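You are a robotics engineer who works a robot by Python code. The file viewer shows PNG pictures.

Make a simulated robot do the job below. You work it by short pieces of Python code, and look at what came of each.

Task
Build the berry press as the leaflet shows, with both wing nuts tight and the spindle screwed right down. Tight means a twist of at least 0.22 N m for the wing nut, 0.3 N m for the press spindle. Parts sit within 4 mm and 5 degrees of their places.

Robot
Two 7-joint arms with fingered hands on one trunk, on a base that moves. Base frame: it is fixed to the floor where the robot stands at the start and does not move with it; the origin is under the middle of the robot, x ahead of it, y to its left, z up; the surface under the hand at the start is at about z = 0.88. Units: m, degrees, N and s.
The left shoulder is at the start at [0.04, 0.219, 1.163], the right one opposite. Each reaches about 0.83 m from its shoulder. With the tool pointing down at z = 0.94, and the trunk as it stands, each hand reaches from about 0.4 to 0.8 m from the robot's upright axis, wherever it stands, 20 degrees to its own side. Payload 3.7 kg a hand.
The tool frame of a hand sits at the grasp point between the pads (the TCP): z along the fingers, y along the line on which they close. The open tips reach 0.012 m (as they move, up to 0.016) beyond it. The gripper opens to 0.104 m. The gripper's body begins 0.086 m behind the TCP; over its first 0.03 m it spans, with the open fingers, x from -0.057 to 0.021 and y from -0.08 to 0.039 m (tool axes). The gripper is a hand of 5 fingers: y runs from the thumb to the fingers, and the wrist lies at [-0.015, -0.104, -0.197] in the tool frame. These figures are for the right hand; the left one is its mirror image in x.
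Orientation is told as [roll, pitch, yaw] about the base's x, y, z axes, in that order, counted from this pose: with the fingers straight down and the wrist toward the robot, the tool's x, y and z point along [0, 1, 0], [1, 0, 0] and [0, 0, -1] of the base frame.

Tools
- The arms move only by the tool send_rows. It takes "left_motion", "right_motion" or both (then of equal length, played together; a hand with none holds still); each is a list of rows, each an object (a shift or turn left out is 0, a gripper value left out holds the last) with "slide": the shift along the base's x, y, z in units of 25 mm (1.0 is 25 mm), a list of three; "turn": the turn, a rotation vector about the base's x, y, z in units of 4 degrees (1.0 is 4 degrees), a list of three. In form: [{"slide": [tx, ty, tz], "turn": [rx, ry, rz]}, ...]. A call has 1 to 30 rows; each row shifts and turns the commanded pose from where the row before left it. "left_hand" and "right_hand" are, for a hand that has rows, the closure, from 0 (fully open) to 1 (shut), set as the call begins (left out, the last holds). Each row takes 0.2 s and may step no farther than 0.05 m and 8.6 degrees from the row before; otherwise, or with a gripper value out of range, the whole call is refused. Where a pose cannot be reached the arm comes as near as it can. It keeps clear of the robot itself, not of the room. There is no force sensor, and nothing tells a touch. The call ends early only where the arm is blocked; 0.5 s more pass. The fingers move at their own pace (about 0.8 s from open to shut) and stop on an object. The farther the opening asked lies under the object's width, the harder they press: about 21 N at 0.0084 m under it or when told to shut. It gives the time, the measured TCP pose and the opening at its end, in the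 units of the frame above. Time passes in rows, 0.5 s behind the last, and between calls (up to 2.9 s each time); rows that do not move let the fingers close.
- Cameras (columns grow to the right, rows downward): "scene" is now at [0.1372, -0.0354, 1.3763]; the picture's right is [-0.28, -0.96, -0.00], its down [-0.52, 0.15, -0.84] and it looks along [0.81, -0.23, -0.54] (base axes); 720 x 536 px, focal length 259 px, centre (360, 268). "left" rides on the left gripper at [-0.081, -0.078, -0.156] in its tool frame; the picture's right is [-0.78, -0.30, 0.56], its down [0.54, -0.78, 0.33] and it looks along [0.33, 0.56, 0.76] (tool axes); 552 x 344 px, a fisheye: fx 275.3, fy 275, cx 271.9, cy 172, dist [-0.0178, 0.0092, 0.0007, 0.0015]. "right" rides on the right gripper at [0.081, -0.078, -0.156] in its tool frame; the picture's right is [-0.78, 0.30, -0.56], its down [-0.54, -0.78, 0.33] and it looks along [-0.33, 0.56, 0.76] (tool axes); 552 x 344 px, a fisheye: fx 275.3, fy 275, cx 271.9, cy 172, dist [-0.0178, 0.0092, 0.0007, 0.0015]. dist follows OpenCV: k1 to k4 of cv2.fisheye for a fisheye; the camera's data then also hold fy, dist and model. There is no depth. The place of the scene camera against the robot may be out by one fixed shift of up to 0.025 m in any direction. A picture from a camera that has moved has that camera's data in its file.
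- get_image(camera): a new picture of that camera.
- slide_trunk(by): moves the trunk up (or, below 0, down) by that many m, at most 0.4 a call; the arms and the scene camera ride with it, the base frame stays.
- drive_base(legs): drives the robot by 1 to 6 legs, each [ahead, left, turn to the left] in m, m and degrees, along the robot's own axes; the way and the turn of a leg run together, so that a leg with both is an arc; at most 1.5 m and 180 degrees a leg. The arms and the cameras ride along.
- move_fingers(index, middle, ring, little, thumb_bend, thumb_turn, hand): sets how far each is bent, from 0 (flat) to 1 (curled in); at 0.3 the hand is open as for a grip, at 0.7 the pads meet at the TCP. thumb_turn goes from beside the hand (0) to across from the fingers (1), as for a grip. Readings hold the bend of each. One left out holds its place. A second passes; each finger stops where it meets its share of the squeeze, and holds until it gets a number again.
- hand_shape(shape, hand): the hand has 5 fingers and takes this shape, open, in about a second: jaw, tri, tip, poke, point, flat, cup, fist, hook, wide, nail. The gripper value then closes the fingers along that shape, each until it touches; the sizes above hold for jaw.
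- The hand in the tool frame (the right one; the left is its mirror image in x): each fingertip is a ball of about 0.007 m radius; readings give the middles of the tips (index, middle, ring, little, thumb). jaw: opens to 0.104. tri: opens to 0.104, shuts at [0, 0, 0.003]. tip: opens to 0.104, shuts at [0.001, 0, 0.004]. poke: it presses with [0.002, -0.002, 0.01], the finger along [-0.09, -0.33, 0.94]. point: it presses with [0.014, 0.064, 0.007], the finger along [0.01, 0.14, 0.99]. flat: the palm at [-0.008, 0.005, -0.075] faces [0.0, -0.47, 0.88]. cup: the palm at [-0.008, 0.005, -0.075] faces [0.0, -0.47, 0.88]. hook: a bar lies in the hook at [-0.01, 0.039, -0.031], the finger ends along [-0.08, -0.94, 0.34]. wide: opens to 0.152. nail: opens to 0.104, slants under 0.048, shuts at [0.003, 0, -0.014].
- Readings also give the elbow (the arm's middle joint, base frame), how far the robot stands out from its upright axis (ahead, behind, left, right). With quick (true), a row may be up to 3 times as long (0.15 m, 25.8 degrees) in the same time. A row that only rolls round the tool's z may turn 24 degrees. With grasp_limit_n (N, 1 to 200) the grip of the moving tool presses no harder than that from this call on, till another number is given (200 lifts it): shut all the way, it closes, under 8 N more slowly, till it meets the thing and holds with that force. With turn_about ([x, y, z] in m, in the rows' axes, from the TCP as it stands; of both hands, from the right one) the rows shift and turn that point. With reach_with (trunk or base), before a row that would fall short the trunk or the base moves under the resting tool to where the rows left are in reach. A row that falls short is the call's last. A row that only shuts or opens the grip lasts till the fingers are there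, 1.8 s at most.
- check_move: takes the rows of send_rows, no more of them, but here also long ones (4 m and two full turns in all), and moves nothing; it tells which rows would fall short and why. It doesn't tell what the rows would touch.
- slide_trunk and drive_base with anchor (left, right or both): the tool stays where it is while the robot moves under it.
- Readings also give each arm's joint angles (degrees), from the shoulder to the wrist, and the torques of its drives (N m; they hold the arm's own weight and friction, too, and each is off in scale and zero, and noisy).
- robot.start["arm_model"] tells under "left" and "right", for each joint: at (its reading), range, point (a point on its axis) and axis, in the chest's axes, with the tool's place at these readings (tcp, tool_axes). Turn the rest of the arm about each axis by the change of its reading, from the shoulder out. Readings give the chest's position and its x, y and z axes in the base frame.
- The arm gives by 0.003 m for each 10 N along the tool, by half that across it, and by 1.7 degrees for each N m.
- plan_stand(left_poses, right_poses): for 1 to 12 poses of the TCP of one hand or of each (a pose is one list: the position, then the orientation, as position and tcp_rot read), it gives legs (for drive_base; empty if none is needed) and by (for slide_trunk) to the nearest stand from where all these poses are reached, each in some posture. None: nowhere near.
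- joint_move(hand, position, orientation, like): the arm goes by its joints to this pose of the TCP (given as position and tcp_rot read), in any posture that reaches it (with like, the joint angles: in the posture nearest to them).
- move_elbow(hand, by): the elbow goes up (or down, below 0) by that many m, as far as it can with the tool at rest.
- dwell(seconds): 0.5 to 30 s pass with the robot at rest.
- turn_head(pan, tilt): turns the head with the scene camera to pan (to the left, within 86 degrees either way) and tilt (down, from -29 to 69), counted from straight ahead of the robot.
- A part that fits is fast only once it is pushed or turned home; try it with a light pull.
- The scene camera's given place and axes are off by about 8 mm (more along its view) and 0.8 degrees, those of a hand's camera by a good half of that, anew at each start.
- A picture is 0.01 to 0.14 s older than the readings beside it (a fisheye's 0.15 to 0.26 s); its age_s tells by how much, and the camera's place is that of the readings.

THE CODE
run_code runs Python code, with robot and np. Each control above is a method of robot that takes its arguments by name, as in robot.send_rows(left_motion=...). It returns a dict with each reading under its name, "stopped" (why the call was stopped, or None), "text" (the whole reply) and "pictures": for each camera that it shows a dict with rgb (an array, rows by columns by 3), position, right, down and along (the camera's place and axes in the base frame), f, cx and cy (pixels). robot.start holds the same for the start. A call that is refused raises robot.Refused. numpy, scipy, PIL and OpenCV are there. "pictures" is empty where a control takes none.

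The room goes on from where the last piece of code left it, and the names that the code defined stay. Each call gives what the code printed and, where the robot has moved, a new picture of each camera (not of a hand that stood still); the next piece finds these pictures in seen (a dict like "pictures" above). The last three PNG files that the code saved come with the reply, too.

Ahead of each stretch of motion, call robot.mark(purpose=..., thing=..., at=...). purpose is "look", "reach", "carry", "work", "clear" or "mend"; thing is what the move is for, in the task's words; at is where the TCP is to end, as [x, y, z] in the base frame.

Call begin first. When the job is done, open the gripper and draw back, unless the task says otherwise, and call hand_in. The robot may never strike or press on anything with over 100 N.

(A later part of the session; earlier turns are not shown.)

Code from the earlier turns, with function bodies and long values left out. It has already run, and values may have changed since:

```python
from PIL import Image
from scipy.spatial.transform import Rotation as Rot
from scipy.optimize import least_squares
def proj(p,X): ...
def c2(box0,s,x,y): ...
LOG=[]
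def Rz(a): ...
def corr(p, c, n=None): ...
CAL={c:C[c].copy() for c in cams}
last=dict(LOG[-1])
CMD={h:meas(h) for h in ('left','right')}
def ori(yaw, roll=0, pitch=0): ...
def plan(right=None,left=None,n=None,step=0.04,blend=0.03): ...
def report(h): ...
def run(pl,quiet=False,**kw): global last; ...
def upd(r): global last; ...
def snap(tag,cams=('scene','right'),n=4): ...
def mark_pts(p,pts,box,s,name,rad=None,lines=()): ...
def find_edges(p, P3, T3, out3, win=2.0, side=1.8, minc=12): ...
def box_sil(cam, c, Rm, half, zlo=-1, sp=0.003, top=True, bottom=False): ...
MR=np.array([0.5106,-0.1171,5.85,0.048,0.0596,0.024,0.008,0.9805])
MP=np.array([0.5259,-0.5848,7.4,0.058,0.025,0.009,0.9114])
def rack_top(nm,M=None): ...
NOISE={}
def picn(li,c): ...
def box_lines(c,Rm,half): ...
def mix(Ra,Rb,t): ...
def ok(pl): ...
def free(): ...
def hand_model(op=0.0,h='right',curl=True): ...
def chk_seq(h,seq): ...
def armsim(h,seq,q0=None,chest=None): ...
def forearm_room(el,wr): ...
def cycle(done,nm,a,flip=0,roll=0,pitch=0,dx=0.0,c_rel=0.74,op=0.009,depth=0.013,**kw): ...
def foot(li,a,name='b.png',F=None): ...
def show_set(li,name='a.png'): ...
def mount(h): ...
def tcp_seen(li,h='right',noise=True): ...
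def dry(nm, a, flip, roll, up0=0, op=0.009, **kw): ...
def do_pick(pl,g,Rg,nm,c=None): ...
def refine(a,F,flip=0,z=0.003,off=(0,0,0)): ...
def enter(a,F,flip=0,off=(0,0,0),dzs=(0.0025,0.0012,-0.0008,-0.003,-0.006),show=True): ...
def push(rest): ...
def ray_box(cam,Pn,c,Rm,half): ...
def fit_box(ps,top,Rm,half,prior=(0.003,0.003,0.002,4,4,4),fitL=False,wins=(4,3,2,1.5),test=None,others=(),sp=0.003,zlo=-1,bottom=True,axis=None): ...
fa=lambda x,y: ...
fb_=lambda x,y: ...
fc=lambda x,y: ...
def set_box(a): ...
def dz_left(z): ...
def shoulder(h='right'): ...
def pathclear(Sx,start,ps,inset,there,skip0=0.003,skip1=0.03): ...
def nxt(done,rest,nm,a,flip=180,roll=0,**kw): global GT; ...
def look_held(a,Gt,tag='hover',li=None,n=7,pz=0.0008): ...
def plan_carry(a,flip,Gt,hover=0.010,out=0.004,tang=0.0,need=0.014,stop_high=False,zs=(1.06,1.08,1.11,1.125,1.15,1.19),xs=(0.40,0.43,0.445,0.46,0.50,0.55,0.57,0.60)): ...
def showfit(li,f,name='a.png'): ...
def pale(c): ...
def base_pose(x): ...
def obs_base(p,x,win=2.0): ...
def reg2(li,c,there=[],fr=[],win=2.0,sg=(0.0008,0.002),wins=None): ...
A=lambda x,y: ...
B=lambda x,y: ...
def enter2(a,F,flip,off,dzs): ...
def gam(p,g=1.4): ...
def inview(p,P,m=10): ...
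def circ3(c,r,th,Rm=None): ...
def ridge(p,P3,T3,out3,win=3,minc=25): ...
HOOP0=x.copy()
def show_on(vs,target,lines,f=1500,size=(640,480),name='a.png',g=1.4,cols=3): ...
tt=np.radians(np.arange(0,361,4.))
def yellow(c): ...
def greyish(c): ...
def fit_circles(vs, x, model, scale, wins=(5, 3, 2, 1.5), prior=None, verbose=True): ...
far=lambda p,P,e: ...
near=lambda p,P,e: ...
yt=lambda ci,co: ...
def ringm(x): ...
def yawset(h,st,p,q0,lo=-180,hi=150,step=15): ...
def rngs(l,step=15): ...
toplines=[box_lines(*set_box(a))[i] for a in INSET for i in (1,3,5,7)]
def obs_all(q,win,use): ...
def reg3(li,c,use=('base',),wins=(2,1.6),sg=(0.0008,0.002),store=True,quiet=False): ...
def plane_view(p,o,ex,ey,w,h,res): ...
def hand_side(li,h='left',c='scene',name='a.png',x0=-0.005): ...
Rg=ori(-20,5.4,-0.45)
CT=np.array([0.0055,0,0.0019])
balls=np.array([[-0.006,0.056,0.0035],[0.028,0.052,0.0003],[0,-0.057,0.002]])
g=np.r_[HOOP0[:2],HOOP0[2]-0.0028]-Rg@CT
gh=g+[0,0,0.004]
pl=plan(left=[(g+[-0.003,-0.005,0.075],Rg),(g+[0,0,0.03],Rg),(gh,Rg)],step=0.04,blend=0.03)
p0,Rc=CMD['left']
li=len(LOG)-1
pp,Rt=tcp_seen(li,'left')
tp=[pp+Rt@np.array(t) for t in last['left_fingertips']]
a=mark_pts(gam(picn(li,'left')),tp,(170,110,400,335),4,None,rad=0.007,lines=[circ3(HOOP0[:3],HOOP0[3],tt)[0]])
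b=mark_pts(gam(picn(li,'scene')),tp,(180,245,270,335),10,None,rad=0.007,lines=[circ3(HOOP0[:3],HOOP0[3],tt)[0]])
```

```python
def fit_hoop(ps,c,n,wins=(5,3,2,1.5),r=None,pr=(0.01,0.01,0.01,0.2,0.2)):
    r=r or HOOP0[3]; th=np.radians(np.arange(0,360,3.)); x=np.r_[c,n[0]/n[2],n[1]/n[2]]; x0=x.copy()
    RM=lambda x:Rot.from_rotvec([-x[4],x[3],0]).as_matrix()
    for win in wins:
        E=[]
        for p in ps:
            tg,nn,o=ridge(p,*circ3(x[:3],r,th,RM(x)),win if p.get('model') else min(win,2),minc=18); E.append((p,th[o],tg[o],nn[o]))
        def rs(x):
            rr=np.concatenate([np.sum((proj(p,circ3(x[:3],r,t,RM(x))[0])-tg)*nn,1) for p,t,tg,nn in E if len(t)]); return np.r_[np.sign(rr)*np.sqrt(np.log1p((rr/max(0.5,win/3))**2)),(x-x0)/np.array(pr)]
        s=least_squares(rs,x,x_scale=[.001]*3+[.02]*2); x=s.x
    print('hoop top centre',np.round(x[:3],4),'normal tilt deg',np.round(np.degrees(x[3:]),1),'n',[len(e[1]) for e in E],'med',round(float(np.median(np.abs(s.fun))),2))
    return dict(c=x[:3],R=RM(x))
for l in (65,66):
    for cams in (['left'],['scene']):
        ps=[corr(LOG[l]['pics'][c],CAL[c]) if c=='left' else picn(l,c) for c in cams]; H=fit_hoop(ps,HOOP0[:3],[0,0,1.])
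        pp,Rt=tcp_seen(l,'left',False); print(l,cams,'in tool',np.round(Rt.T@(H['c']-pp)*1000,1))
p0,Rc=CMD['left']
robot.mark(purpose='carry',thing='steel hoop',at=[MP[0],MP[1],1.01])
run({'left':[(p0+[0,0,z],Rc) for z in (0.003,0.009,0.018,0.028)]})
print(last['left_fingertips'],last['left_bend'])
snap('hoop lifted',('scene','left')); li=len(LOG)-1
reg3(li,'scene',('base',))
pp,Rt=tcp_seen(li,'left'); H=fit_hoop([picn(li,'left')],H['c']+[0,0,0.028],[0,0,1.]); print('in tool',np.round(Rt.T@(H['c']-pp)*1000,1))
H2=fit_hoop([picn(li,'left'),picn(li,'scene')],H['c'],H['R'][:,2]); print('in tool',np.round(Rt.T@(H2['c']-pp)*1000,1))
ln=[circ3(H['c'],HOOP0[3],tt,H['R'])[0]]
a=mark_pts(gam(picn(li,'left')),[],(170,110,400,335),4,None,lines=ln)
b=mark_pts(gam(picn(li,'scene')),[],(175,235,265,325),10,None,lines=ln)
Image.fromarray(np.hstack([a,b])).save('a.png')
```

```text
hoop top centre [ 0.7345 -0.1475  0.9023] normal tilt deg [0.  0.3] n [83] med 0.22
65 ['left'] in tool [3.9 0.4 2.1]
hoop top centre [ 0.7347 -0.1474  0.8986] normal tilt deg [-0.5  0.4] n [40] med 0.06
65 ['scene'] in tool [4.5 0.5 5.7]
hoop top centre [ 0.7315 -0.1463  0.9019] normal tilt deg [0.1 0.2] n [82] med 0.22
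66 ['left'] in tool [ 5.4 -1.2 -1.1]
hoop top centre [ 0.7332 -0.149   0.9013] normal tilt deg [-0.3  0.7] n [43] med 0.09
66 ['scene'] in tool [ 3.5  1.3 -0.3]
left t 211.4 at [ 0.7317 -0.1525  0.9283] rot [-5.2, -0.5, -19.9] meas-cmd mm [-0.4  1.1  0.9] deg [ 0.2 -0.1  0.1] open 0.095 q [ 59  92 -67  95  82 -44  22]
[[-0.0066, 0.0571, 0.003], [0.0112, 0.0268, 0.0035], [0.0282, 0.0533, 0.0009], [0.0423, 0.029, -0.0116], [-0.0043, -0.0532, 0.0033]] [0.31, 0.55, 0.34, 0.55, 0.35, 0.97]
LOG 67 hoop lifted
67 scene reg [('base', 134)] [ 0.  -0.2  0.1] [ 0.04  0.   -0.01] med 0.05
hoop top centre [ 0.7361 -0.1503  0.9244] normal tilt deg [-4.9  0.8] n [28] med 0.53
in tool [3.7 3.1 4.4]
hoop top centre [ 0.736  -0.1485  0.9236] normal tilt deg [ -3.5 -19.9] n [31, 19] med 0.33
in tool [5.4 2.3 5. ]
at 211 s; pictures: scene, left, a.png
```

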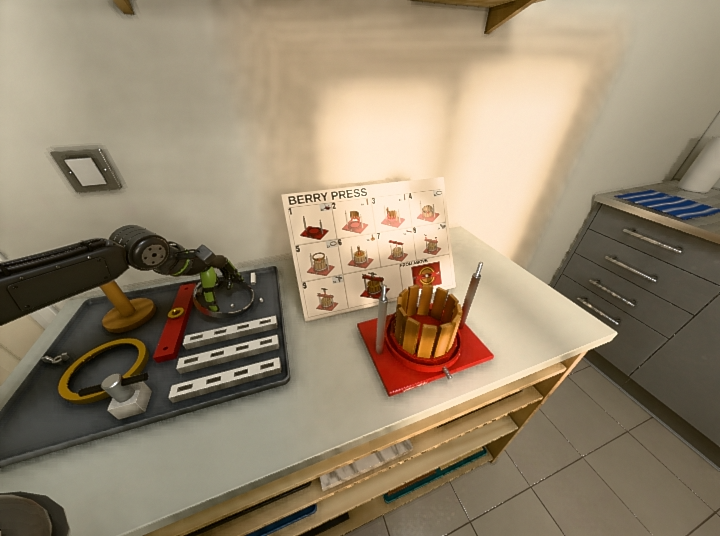

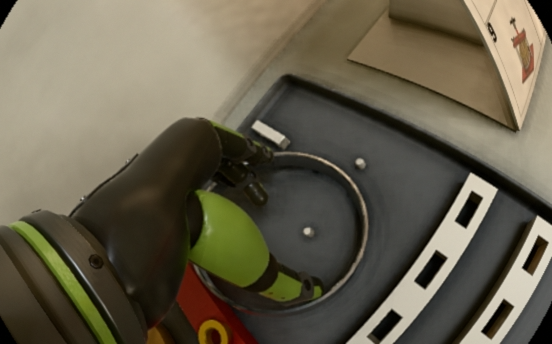

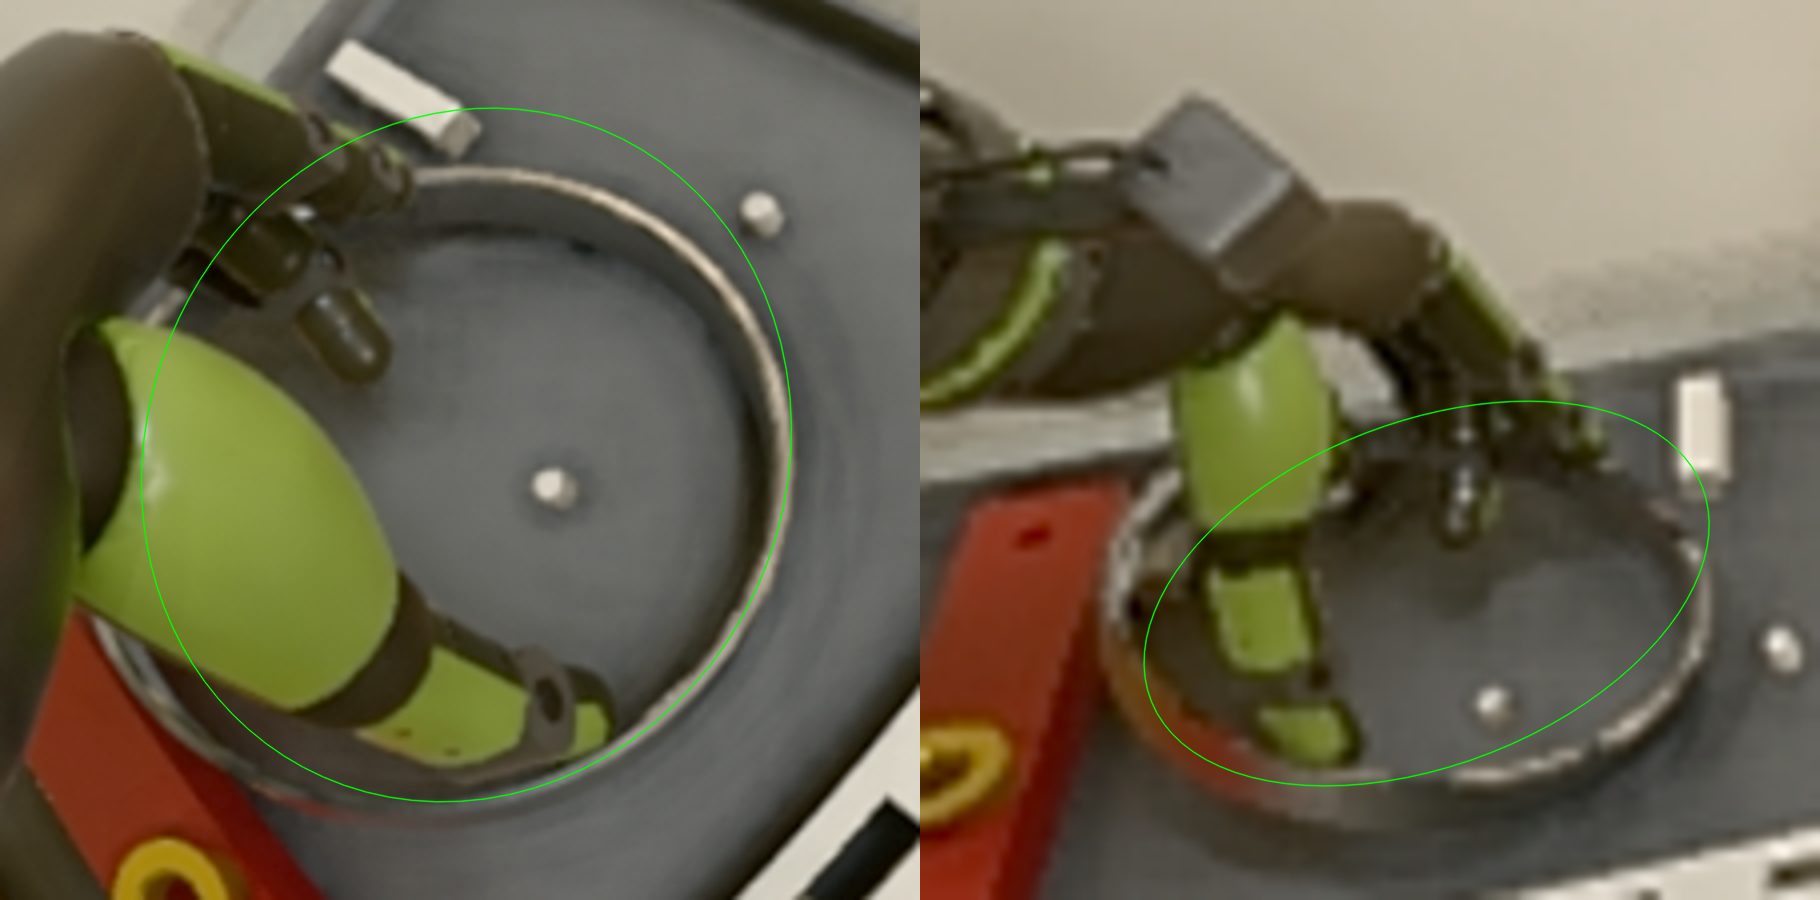

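```python
pl_,ps_=picn(li,'left'),picn(li,'scene')
A=lambda x,y:c2((170,110),4,x,y); B=lambda x,y:c2((175,235),10,x-920,y)
obs=[(pl_,A(*q)) for q in [(430,176),(500,175),(600,203),(700,270),(760,355),(783,450),(770,570),(720,660),(640,738),(100,635),(165,303)]]+[(ps_,B(*q)) for q in [(1695,560),(1698,635),(1630,725),(1540,768),(1460,778),(1340,775),(1118,590),(1125,535),(1165,485)]]
def fit_circle_pts(obs,x0,r):
    RM=lambda x:Rot.from_rotvec([-x[4],x[3],0]).as_matrix(); th=np.radians(np.arange(0,360,0.25))
    def rs(x):
        P=circ3(x[:3],r,th,RM(x))[0]; out=[]; cache={}
        for p,uv in obs:
            if id(p) not in cache: cache[id(p)]=proj(p,P)
            U=cache[id(p)]; i=np.argmin(np.linalg.norm(U-uv,axis=1)); t=U[(i+1)%len(U)]-U[i-1]; t/=np.linalg.norm(t); out.append(t[0]*(uv-U[i])[1]-t[1]*(uv-U[i])[0])
        return np.array(out)
    s=least_squares(rs,x0,x_scale=[.001]*3+[.02]*2,diff_step=1e-4); print('res',np.round(s.fun,1)); return dict(c=s.x[:3],R=RM(s.x))
H=fit_circle_pts(obs,[0.734,-0.148,0.92,0.05,-0.3],HOOP0[3]); print(H['c'],H['R'][:,2])
H=fit_hoop([pl_,ps_],H['c'],H['R'][:,2],wins=(2,1.5))
pp,Rt=tcp_seen(li,'left')
for l in (66,67):
    pass
tp=np.array([pp+Rt@np.array(t) for t in last['left_fingertips']]); loc=(tp-H['c'])@H['R']; print('tips in hoop frame r, z',np.round(np.c_[np.hypot(loc[:,0],loc[:,1]),loc[:,2]]*1000,1))
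P=circ3(H['c']-H['R'][:,2]*0.0145,0.067,tt,H['R'])[0]; print('lowest',P[P[:,2].argmin()])
ln=[circ3(H['c'],HOOP0[3],tt,H['R'])[0],P]
a=mark_pts(gam(pl_,1.8),tp,(170,110,400,335),4,None,rad=0.007,lines=ln)
b=mark_pts(gam(ps_,1.8),tp,(175,235,265,325),10,None,rad=0.007,lines=ln)
Image.fromarray(np.hstack([a,b])).save('a.png')
Image.fromarray(np.hstack([mark_pts(gam(picn(l,'left'),2.0),[],(200,115,300,215),9,None) for l in (66,67)])).save('b.png')
```

```text
res [-0.1  0.5  0.  -0.1  0.1 -0.2  0.4 -0.1 -0.3  1.  -0.4 -0.2  0.   0.3  0.5 -0.   0.1 -0.8 -0.3 -0.5]
[ 0.7349 -0.148   0.9254] [-0.0517 -0.383   0.9223]
hoop top centre [ 0.7357 -0.1486  0.924 ] normal tilt deg [ -2.1 -20.9] n [66, 37] med 0.31
tips in hoop frame r, z [[55.  11.8]
 [25.3  0.8]
 [56.1 -1.7]
 [48.5  1.1]
 [56.2  0. ]]
lowest [ 0.7297 -0.2057  0.8865]
at 211 s; pictures: a.png, b.png
```

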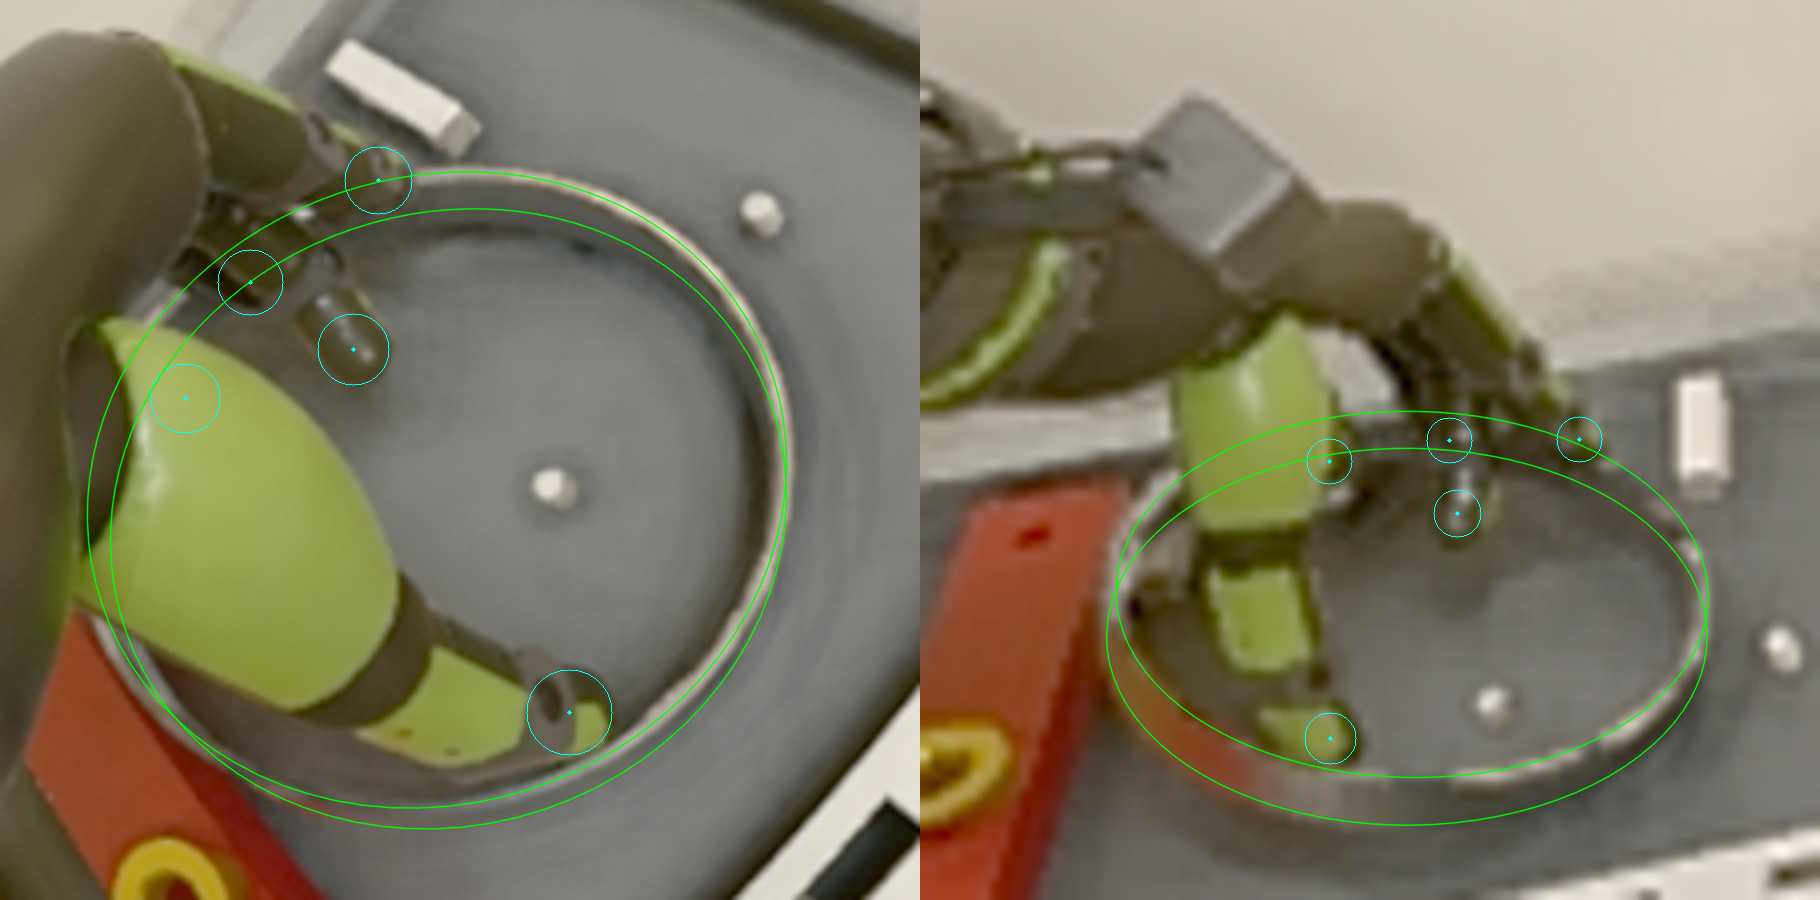

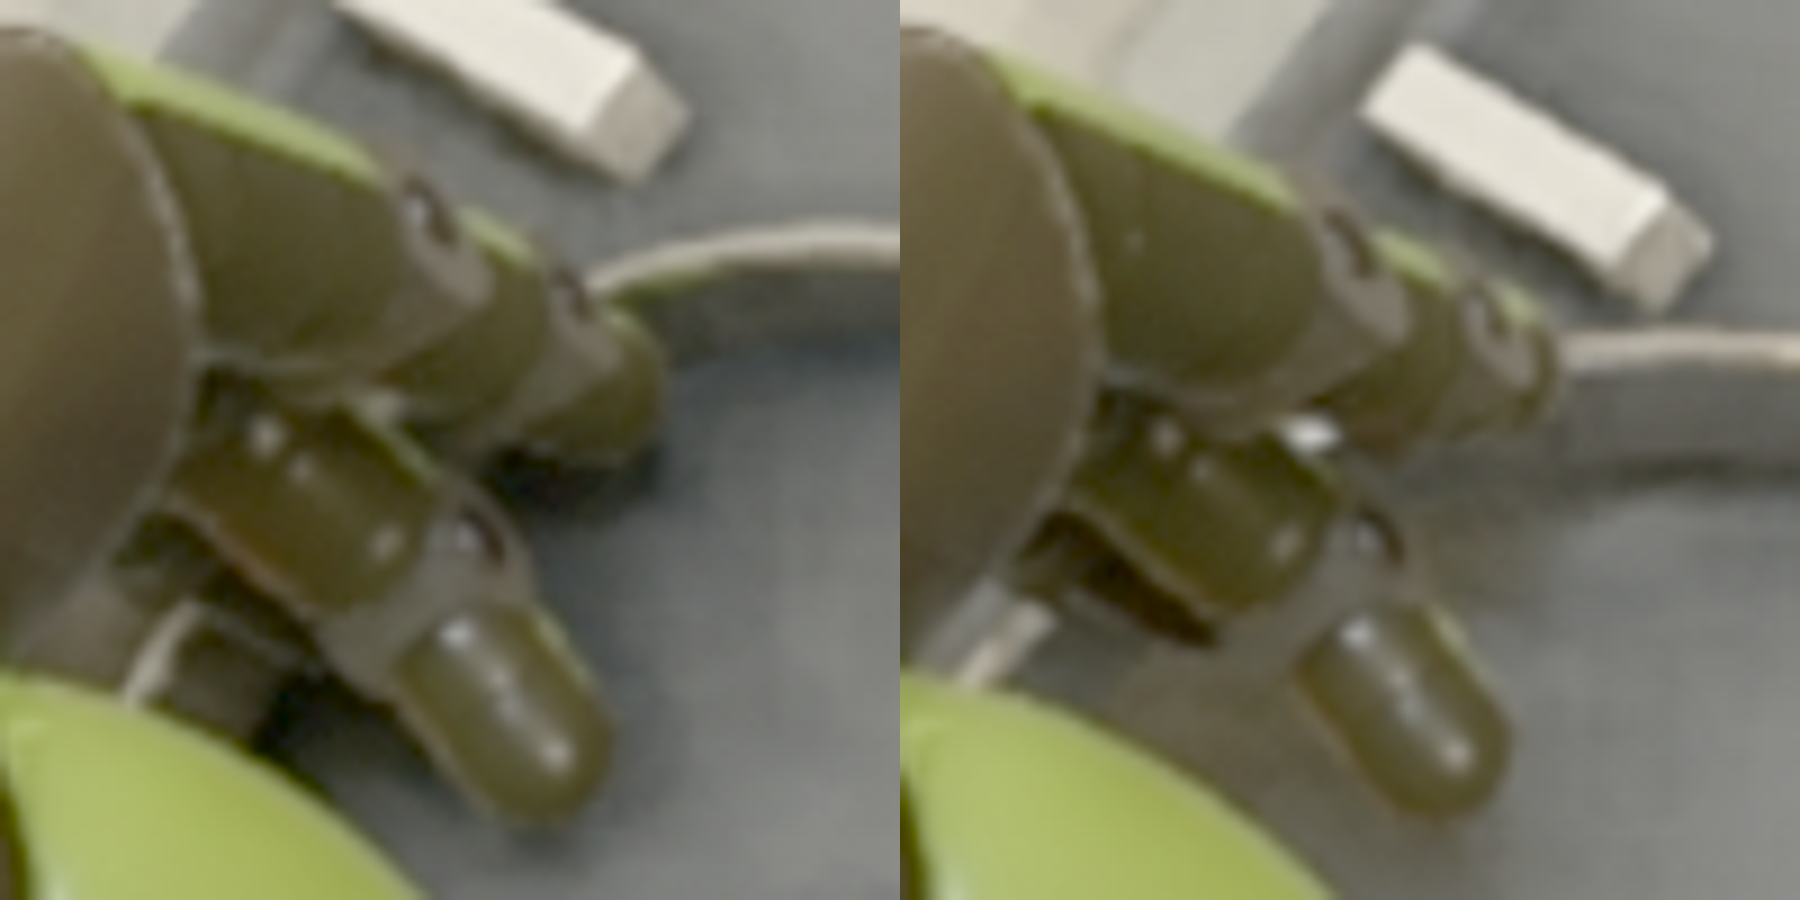

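```python
r=robot.get_image(camera='left'); print([k for k in r]); print(r['text'][:600])
hand_side(67,name='a.png'); hand_side(66,name='b.png')
```

```text
['stopped', 'text', 'taken', 'pictures']
taken
at 211 s; pictures: a.png, b.png
```

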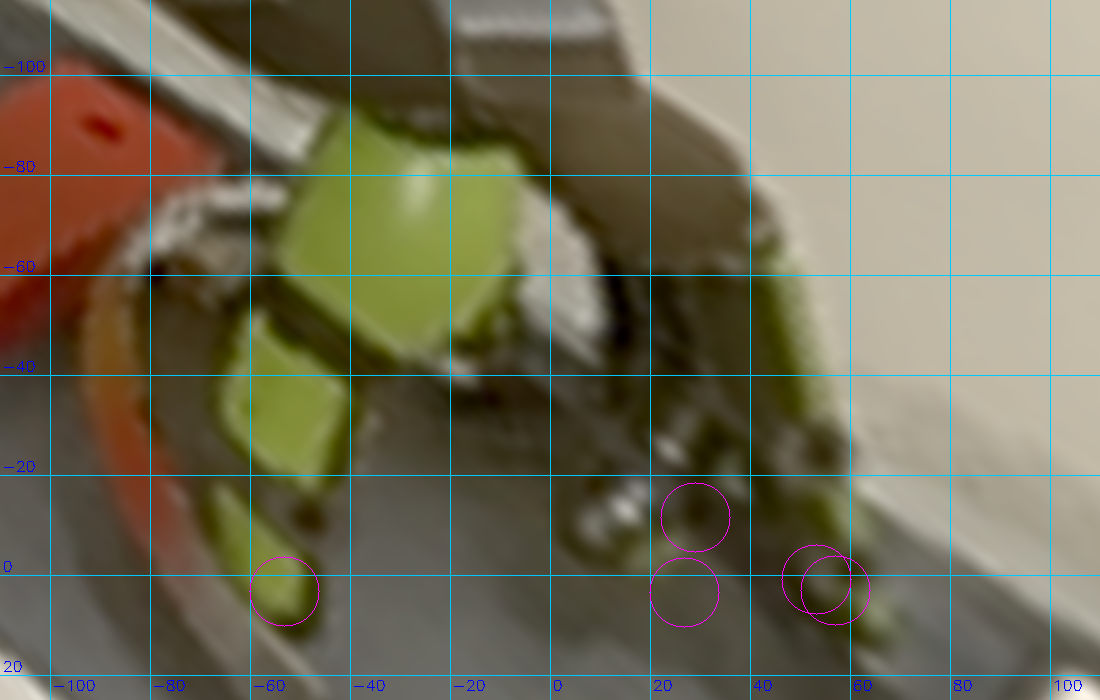

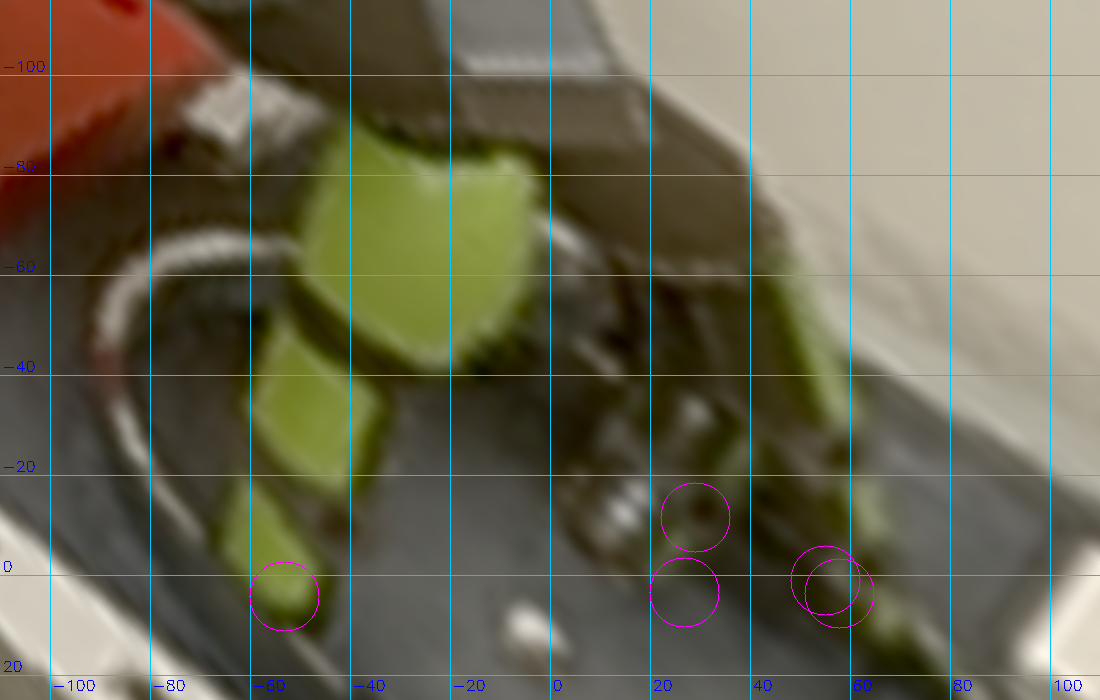

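```python
print(MR,[ (n,np.round(rack_top(n),4)) for n in ('n0','n3','m0','m3','f0','f3')])
def racks_of(x): # cx,cy,yaw,pitch,hx,hy,ztop
    Rm=Rz(x[2]); return [(np.array([x[0],x[1],(x[6]+0.8845)/2])+Rm@[k*x[3],0,0],Rm,np.array([x[4],x[5],(x[6]-0.8845)/2])) for k in (-1,0,1)]
c0=(rack_top('m0')+rack_top('m3'))/2
RX=np.array([c0[0],c0[1],MR[2],np.linalg.norm(rack_top('m0')-rack_top('n0')),0.0125,0.098,0.90])
def obs_rk(q,x,win):
    out=[]
    for j,(c,Rm,h) in enumerate(racks_of(x)):
        U,T,O=box_sil(q['position'],c,Rm,h,sp=0.012,bottom=False); k=(np.abs(T[:,2])<0.5); U,T,O=U[k],T[k],O[k]; P=c+(U*h)@Rm.T; k=(P-q['position'])@q['along']>0.02
        if k.any():
            tg,nn,ci,co,o=find_edges(q,P[k],T[k]@Rm.T,O[k]@Rm.T,win,minc=20,side=1.8); o&=(ci.mean(1)>1.4*co.mean(1))&(ci[:,2]>0.7*ci[:,0])&(co[:,2]>0.8*co[:,0])
            if o.any(): out.append((j,U[k][o],tg[o],nn[o]))
    return out
vs=[(i,'right') for i in (25,29,37,41,45,50,53,57,27,30,36,61)]+[(i,'scene') for i in (52,58,61,62)]
for win in (6,4,2.5,1.5):
    E=[(picn(*k),)+o for k in vs for o in obs_rk(picn(*k),RX,win if k[1]!='scene' else min(win,2.5))]
    def rs(x):
        Rk=racks_of(x); rr=np.concatenate([np.sum((proj(p,Rk[j][0]+(U*Rk[j][2])@Rk[j][1].T)-tg)*nn,1) for p,j,U,tg,nn in E]); return np.sign(rr)*np.sqrt(np.log1p((rr/max(0.5,win/3))**2))
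    s=least_squares(rs,RX,x_scale=[.001,.001,.3,.001,.001,.001,.001]); RX=s.x; print(np.round(RX,4),len(s.fun),np.median(np.abs(s.fun)))
RACKS=racks_of(RX)
ln=sum([box_lines(*r) for r in RACKS],[])
Image.fromarray(np.vstack([np.hstack([mark_pts(gam(picn(*k)),[],(0,0,552,344),1.7,None,lines=ln) for k in kk]) for kk in (((57,'right'),(53,'right')),((65,'left'),(62,'left')))])).save('a.png')
```

```text
[ 0.5055 -0.116   6.0961  0.0479  0.06    0.024   0.0089  0.9821] [('n0', array([ 0.5055, -0.116 ,  0.9821])), ('n3', array([ 0.5208, -0.2588,  0.9821])), ('m0', array([ 0.5652, -0.1096,  0.9821])), ('m3', array([ 0.5804, -0.2524,  0.9821])), ('f0', array([ 0.6249, -0.1033,  0.9821])), ('f3', array([ 0.6401, -0.246 ,  0.9821]))]
[ 0.5715 -0.1815  6.0194  0.0599  0.013   0.0959  0.9021] 594 0.058665359018413576
[ 0.5726 -0.1814  6.0203  0.0599  0.0119  0.0959  0.902 ] 639 0.08698338796186832
[ 0.5728 -0.1813  6.0353  0.0599  0.0118  0.096   0.9019] 609 0.13728636071240777
[ 0.5731 -0.1813  6.0727  0.0599  0.0115  0.096   0.9019] 633 0.20469836292979937
at 211 s; pictures: a.png
```

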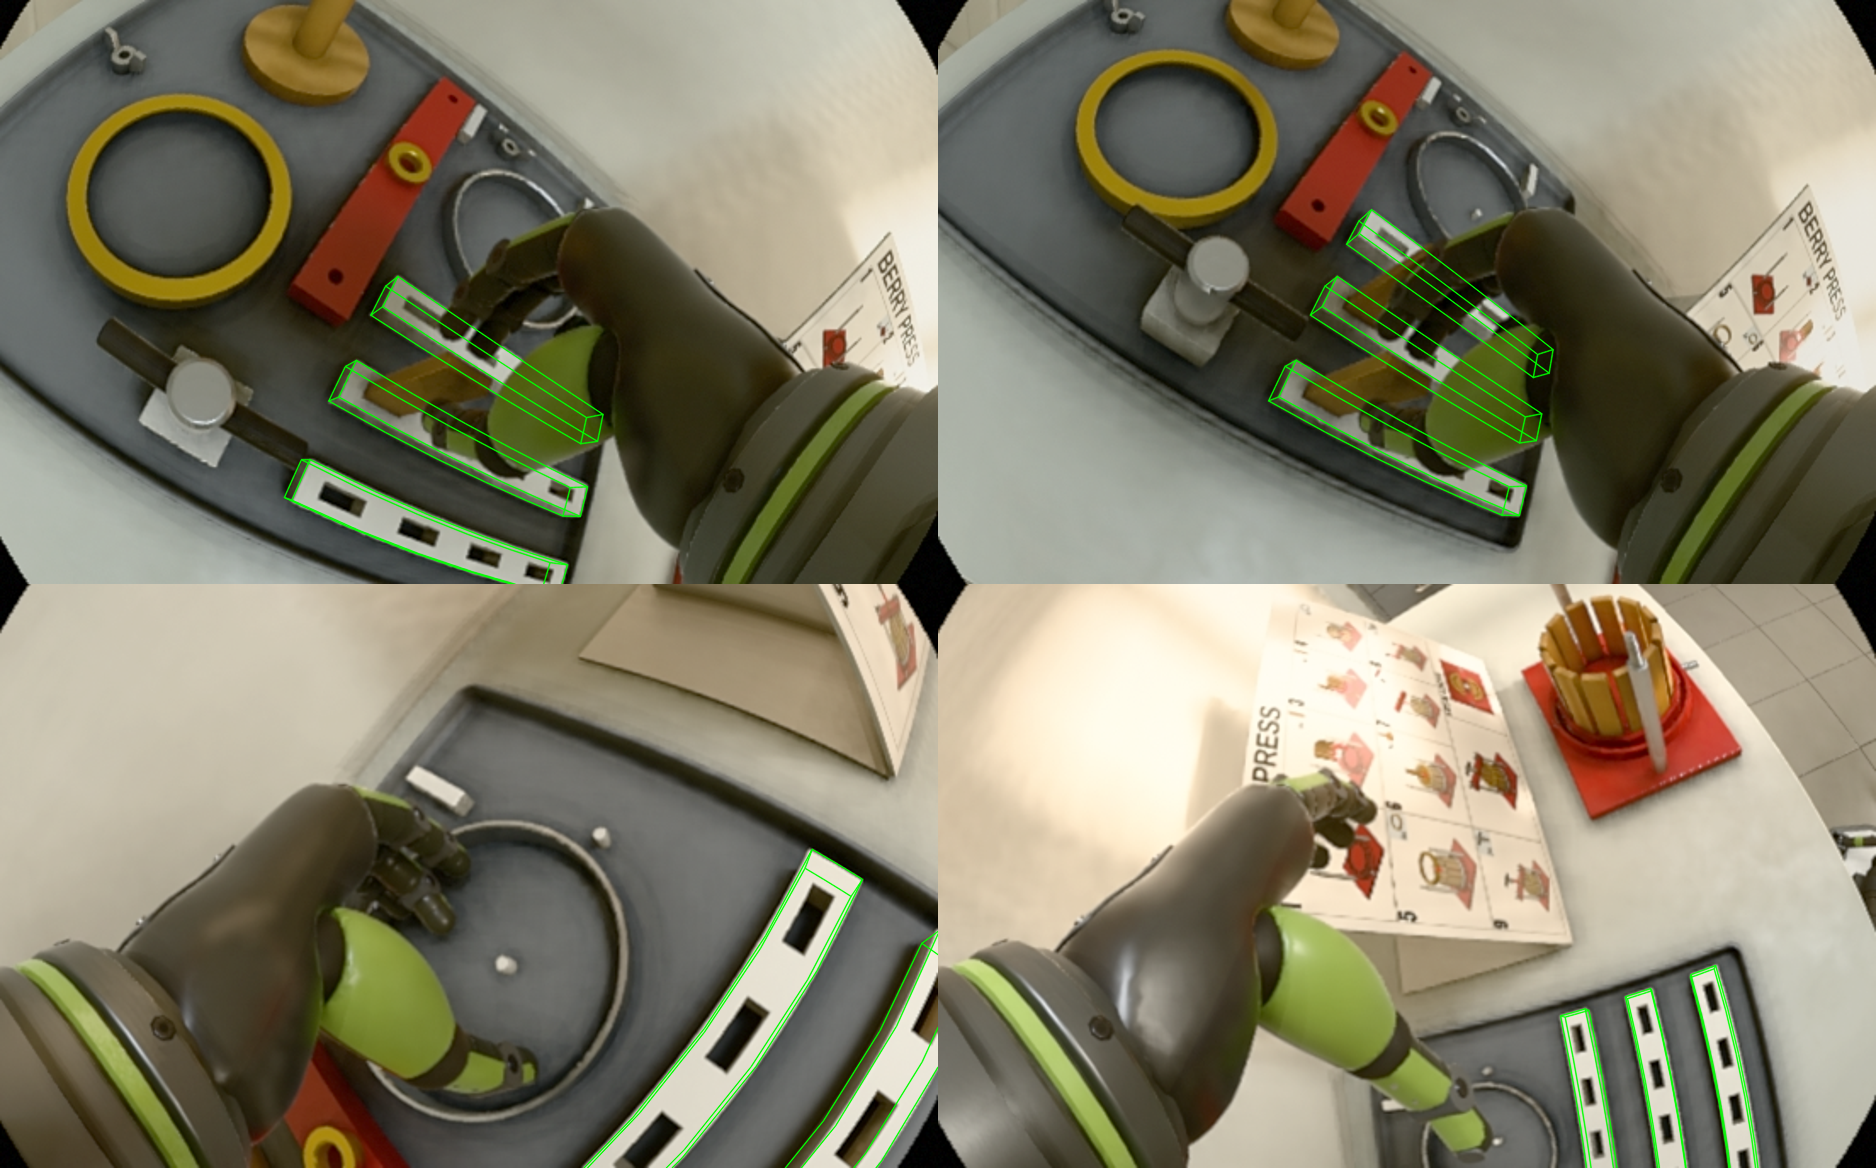

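```python
RP=[MR[0],MR[1],0.0051,0.0126]
def rpock_pts():
    P=[];T=[];O=[]; Rm=Rz(MR[2])
    for r_ in 'nmf':
        for i in range(4):
            c=np.r_[rack_top(r_+str(i))[:2],RX[6]]
            for s_ in (-1,1):
                for w in (-0.6,0,0.6): P.append(c+Rm@[s_*RP[2],w*RP[3],0]); T.append(Rm[:,1]); O.append(Rm[:,0]*s_)
                P.append(c+Rm@[0,s_*RP[3],0]); T.append(Rm[:,0]); O.append(Rm[:,1]*s_)
    return np.array(P),np.array(T),np.array(O)
_oa=obs_all
def obs_all(q,win,use):
    out=_oa(q,win,use)
    if 'rp' in use:
        P,T,O=rpock_pts(); k=(P-q['position'])@q['along']>0.02
        if k.any():
            tg,nn,ci,co,o=find_edges(q,P[k],T[k],O[k],win,minc=20,side=1.8); o&=(co.mean(1)>1.5*ci.mean(1))&(co[:,2]>0.75*co[:,0])&(co.mean(1)>110)
            if o.any(): out.append(('rp',P[k][o],tg[o],nn[o]))
    return out
def recal(c,views,wins=(2.5,1.5),apply=True):
    cal=CAL[c].copy(); N=np.zeros((len(views),6)); sg=np.r_[[0.00065]*3,[0.002]*3]
    for w in wins:
        E=[]
        for (l,use),n in zip(views,N):
            e=obs_all(corr(LOG[l]['pics'][c],cal,n),w,use); E.append([np.concatenate([x[i] for x in e]) for i in (1,2,3)])
        def rs(v):
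            out=[(v[:6]-CAL[c])/np.r_[[0.003]*3,[0.005]*3]]
            for j,(l,use) in enumerate(views):
                n=v[6+6*j:12+6*j]; P3,tg,nn=E[j]; rr=np.sum((proj(corr(LOG[l]['pics'][c],v[:6],n),P3)-tg)*nn,1); out+=[np.sign(rr)*np.sqrt(np.log1p((rr/0.5)**2))*0.6,n/sg]
            return np.concatenate(out)
        s=least_squares(rs,np.r_[cal,N.ravel()],x_scale=np.tile(sg,len(views)+1)); cal=s.x[:6]; N=s.x[6:].reshape(-1,6)
    print('cal',np.round(cal,4),'change',np.round((cal-CAL[c])[:3]*1000,1),np.round(np.degrees(cal-CAL[c])[3:],2),[len(e[0]) for e in E],np.median(np.abs(s.fun))); print(np.round(N[:,:3]*1000,1).tolist())
    if apply:
        CAL[c]=cal
        for (l,use),n in zip(views,N): NOISE[(l,c)]=n
LV=[(0,('hoop','ring','racks')),(1,('hoop','ring','racks','base')),(2,('hoop','ring','racks')),(62,('base','hoop','racks','rp')),(65,('racks','rp')),(66,('racks','rp')),(67,('racks','rp'))]
recal('left',LV)
for l in (65,66,67):
    pp,Rt=tcp_seen(l,'left'); print(l,np.round(pp,4),LOG[l]['left_position'])
    Hh=fit_hoop([picn(l,'left')],HOOP0[:3] if l<67 else H['c'],[0,0,1.] if l<67 else H['R'][:,2],wins=(3,2,1.5))
    tp=np.array([pp+Rt@np.array(t) for t in LOG[l]['left_fingertips']]); loc=(tp-Hh['c'])@Hh['R']; print('tips r,z',np.round(np.c_[np.hypot(loc[:,0],loc[:,1]),loc[:,2]]*1000,1).tolist())
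```

```text
cal [-0.0037  0.0024 -0.0001 -0.0004  0.0069 -0.0005] change [1.2 1.1 1.3] [ 0.18 -0.1  -0.01] [138, 167, 125, 319, 57, 57, 69] 0.23424465573068232
[[0.4, -0.2, -0.6], [0.4, -0.0, 0.1], [-0.1, 0.2, 0.1], [-0.4, -0.1, 0.2], [0.3, 0.3, -0.4], [-0.2, -0.5, 0.3], [-0.3, 0.3, 0.4]]
65 [ 0.7321 -0.1509  0.9047] [0.7325, -0.1521, 0.9038]
hoop top centre [ 0.7339 -0.1477  0.9005] normal tilt deg [-0.1  0.3] n [83] med 0.2
tips r,z [[48.2, 1.1], [27.2, -0.2], [50.0, 2.3], [48.6, 12.1], [49.9, 1.2]]
66 [ 0.7314 -0.152   0.9014] [0.7315, -0.1537, 0.8992]
hoop top centre [ 0.7323 -0.1466  0.9003] normal tilt deg [-0.2  0.2] n [82] med 0.14
tips r,z [[60.2, -1.8], [28.3, -3.3], [60.2, -2.2], [48.2, 9.0], [52.8, -3.1]]
67 [ 0.7323 -0.1518  0.9289] [0.7317, -0.1525, 0.9283]
hoop top centre [ 0.7356 -0.148   0.9245] normal tilt deg [ -1.  -20.9] n [63] med 0.18
tips r,z [[55.3, 12.2], [25.8, 0.7], [56.6, -1.2], [48.6, 1.3], [55.7, -1.7]]
at 211 s; pictures: none, as the robot has not moved
```

```python
p1,Rc=CMD['left']; pg=p1-[0,0,0.028+0.0014]; Rg2=ori(-20,4.4,-0.45)
robot.mark(purpose='mend',thing='steel hoop',at=[float(v) for v in pg])
run({'left':[(pg+[0,0,z],mix(Rg2,Rc,z/0.0294)) for z in (0.024,0.015,0.007,0.002,0)]}); print(last['left_fingertips'],last['left_bend'])
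r=upd(robot.move_fingers(index=0.24,ring=0.30,thumb_bend=0.18,hand='left')); print(last['left_fingertips'],last['left_bend']); report('left')
snap('hoop held 2',('scene','left')); li=len(LOG)-1
def hoop_state(li,c0,n0,use=('racks','rp'),scene=True,wins=(4,3,2,1.5),box=None):
    reg3(li,'scene',('base',),quiet=True); reg3(li,'left',use)
    pp,Rt=tcp_seen(li,'left'); Hh=fit_hoop([picn(li,'left')],c0,n0,wins=wins)
    if scene: Hh=fit_hoop([picn(li,'left'),picn(li,'scene')],Hh['c'],Hh['R'][:,2],wins=(2,1.5))
    tp=np.array([pp+Rt@np.array(t) for t in LOG[li]['left_fingertips']]); loc=(tp-Hh['c'])@Hh['R']; print('tips r,z',np.round(np.c_[np.hypot(loc[:,0],loc[:,1]),loc[:,2]]*1000,1).tolist())
    Hh['tool']=(Rt.T@(Hh['c']-pp),Rt.T@Hh['R']); Hh['cmd']=CMD['left']; print('in tool',np.round(Hh['tool'][0]*1000,1),np.round(Hh['tool'][1][:,2],3),'seen-cmd',np.round((pp-CMD['left'][0])*1000,1))
    ln=[circ3(Hh['c'],HOOP0[3],tt,Hh['R'])[0]]+(toplines if box else [])
    a=mark_pts(gam(picn(li,'left'),1.6),tp,(170,110,400,335),4,None,rad=0.007,lines=ln)
    u,v=np.round(proj(picn(li,'scene'),Hh['c'])[0]).astype(int); b=mark_pts(gam(picn(li,'scene'),1.6),tp,(u-45,v-50,u+45,v+40),10,None,rad=0.007,lines=ln)
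    Image.fromarray(np.hstack([a,b])).save('a.png'); return Hh
H=hoop_state(li,HOOP0[:3],[0,0,1.])
```

```text
left t 212.8 at [ 0.7325 -0.1538  0.8992] rot [-4.5, -0.5, -20.1] meas-cmd mm [ 0.4 -0.2  1.2] deg [-0.1 -0.  -0.1] open 0.096 q [ 56  91 -69  94  79 -40  24]
[[-0.0061, 0.056, 0.0037], [0.0112, 0.0268, 0.0035], [0.0277, 0.0536, -0.0002], [0.0423, 0.029, -0.0116], [0.0024, -0.0538, 0.0029]] [0.31, 0.55, 0.34, 0.55, 0.34, 0.99]
[[-0.0079, 0.0572, 0.0027], [0.0112, 0.0268, 0.0035], [0.0268, 0.0527, 0.0004], [0.0423, 0.029, -0.0116], [-0.0043, -0.0552, 0.0028]] [0.32, 0.55, 0.35, 0.55, 0.33, 1.0]
left t 213.7 at [ 0.7332 -0.1535  0.8996] rot [-4.3, -0.7, -20.1] meas-cmd mm [1.1 0.1 1.6] deg [ 0.  -0.3 -0.1] open 0.0971 q [ 56  91 -69  94  78 -40  25]
LOG 68 hoop held 2
68 left reg [('racks', 3), ('racks', 21), ('rp', 28)] [-0.4  0.7  0. ] [-0.03 -0.02  0.03] med 0.36
hoop top centre [ 0.7337 -0.1525  0.9009] normal tilt deg [0.3 0.5] n [82] med 0.18
hoop top centre [ 0.7337 -0.1524  0.9009] normal tilt deg [0.2 0.6] n [82, 43] med 0.26
tips r,z [[56.8, -2.4], [27.7, -4.7], [57.8, -2.3], [50.5, 8.4], [56.5, -4.0]]
in tool [ 0.7  1.1 -0.9] [-0.064  0.011 -0.998] seen-cmd [0.3 0.8 2.1]
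at 214 s; pictures: scene, left, a.png
```

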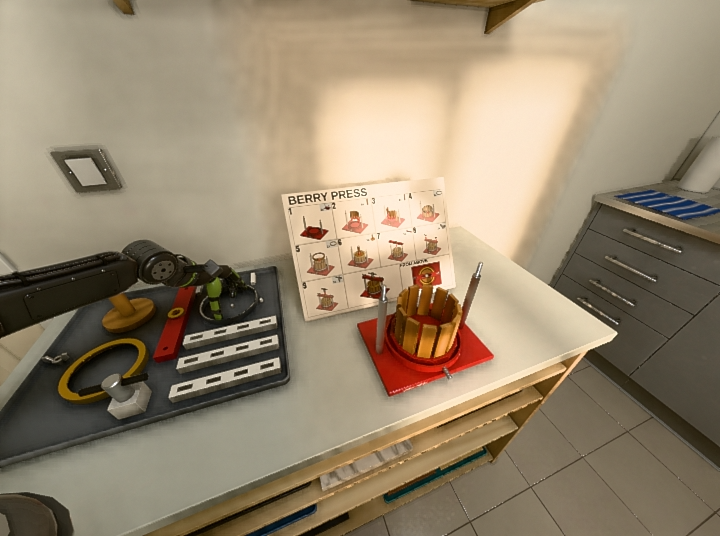

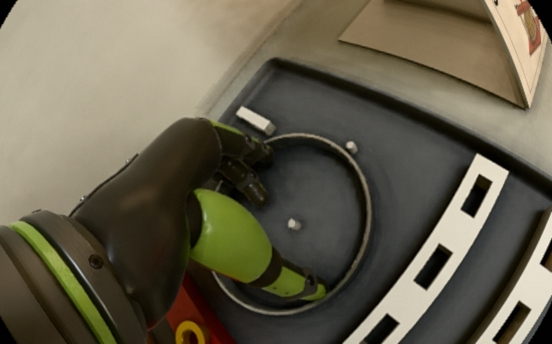

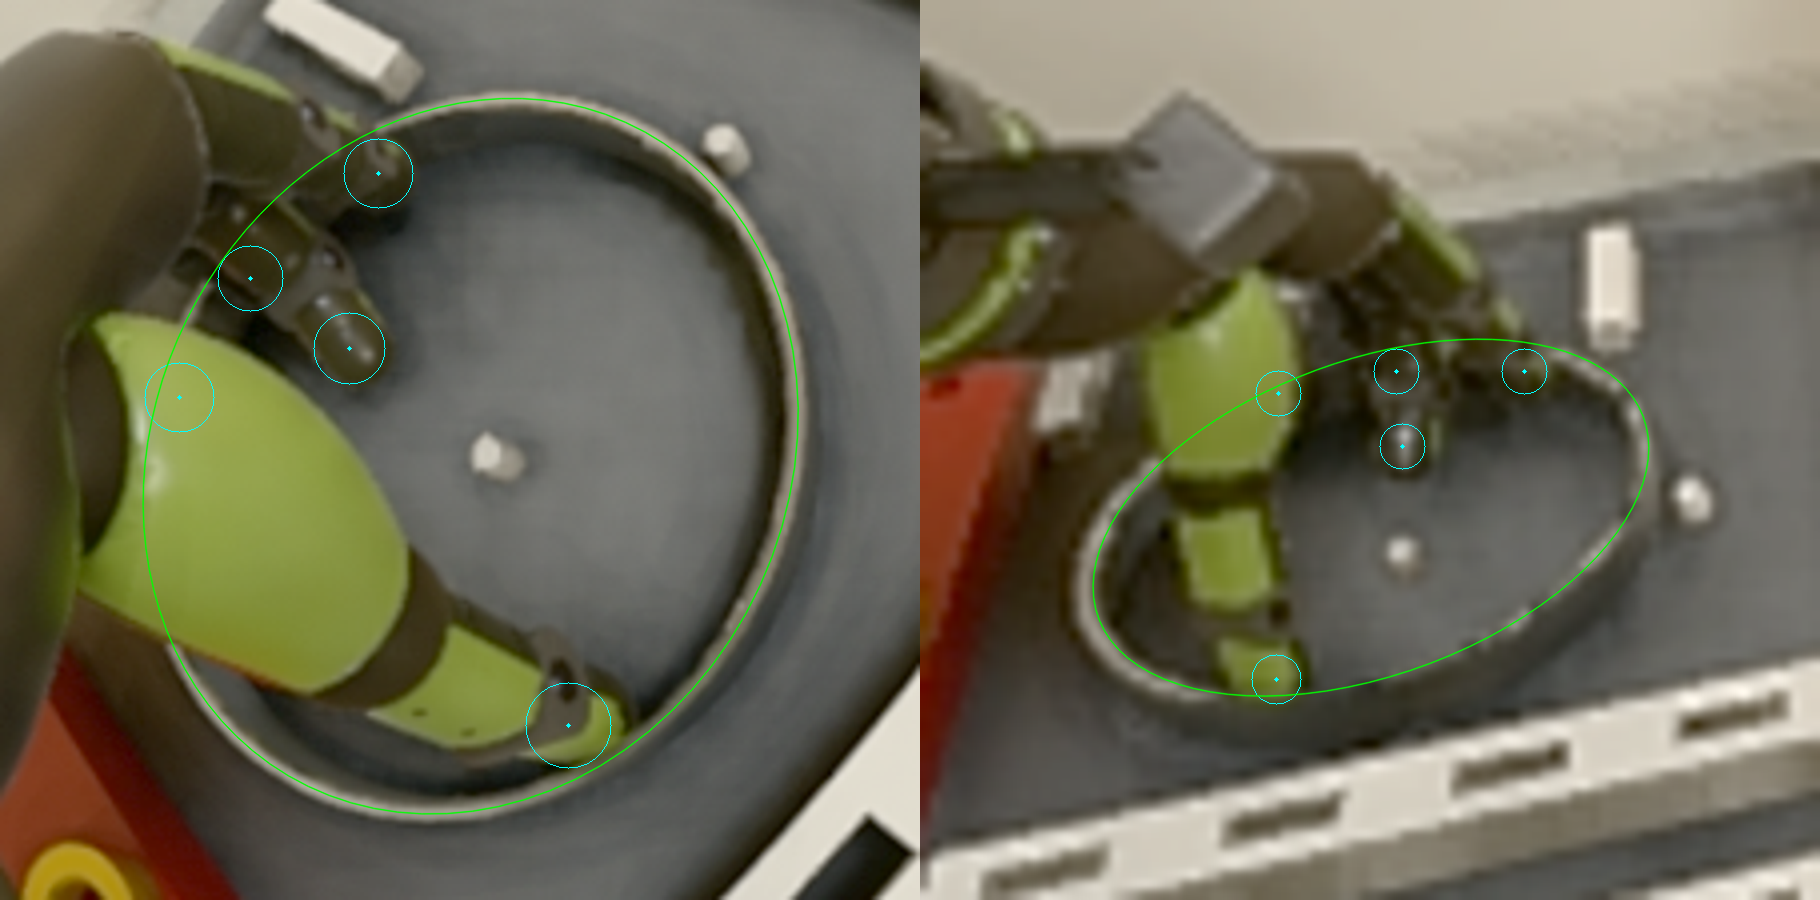

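```python
p0,Rc=CMD['left']
robot.mark(purpose='carry',thing='steel hoop',at=[MP[0],MP[1],1.01])
run({'left':[(p0+[0,0,z],Rc) for z in (0.003,0.009,0.019,0.030)]})
print(last['left_fingertips'],last['left_bend'])
snap('hoop lifted 2',('scene','left')); li=len(LOG)-1
H=hoop_state(li,H['c']+[0,0,0.028],[0,0,1.])
```

```text
left t 215.0 at [ 0.7316 -0.1534  0.9284] rot [-4.3, -0.7, -20.1] meas-cmd mm [-0.5  0.2  0.4] deg [ 0.  -0.3 -0.1] open 0.0971 q [ 58  92 -66  95  80 -45  23]
[[-0.0079, 0.0572, 0.0027], [0.0112, 0.0268, 0.0035], [0.0268, 0.0527, 0.0004], [0.0423, 0.029, -0.0116], [-0.0043, -0.0552, 0.0028]] [0.32, 0.55, 0.36, 0.55, 0.33, 1.0]
LOG 69 hoop lifted 2
69 left reg [('racks', 8), ('racks', 22), ('rp', 37)] [-0.2 -0.1  1. ] [ 0.02 -0.06 -0.  ] med 0.35
hoop top centre [ 0.7337 -0.1502  0.9307] normal tilt deg [1.2 0.6] n [72] med 0.22
hoop top centre [ 0.7337 -0.1501  0.9305] normal tilt deg [0.9 0.6] n [71, 48] med 0.25
tips r,z [[57.9, -2.1], [27.9, -4.7], [57.7, -2.0], [49.4, 8.6], [55.9, -4.9]]
in tool [ 2.6  0.3 -1.3] [-0.06   0.022 -0.998] seen-cmd [0.4 1.1 1.4]
at 215 s; pictures: scene, left, a.png
```

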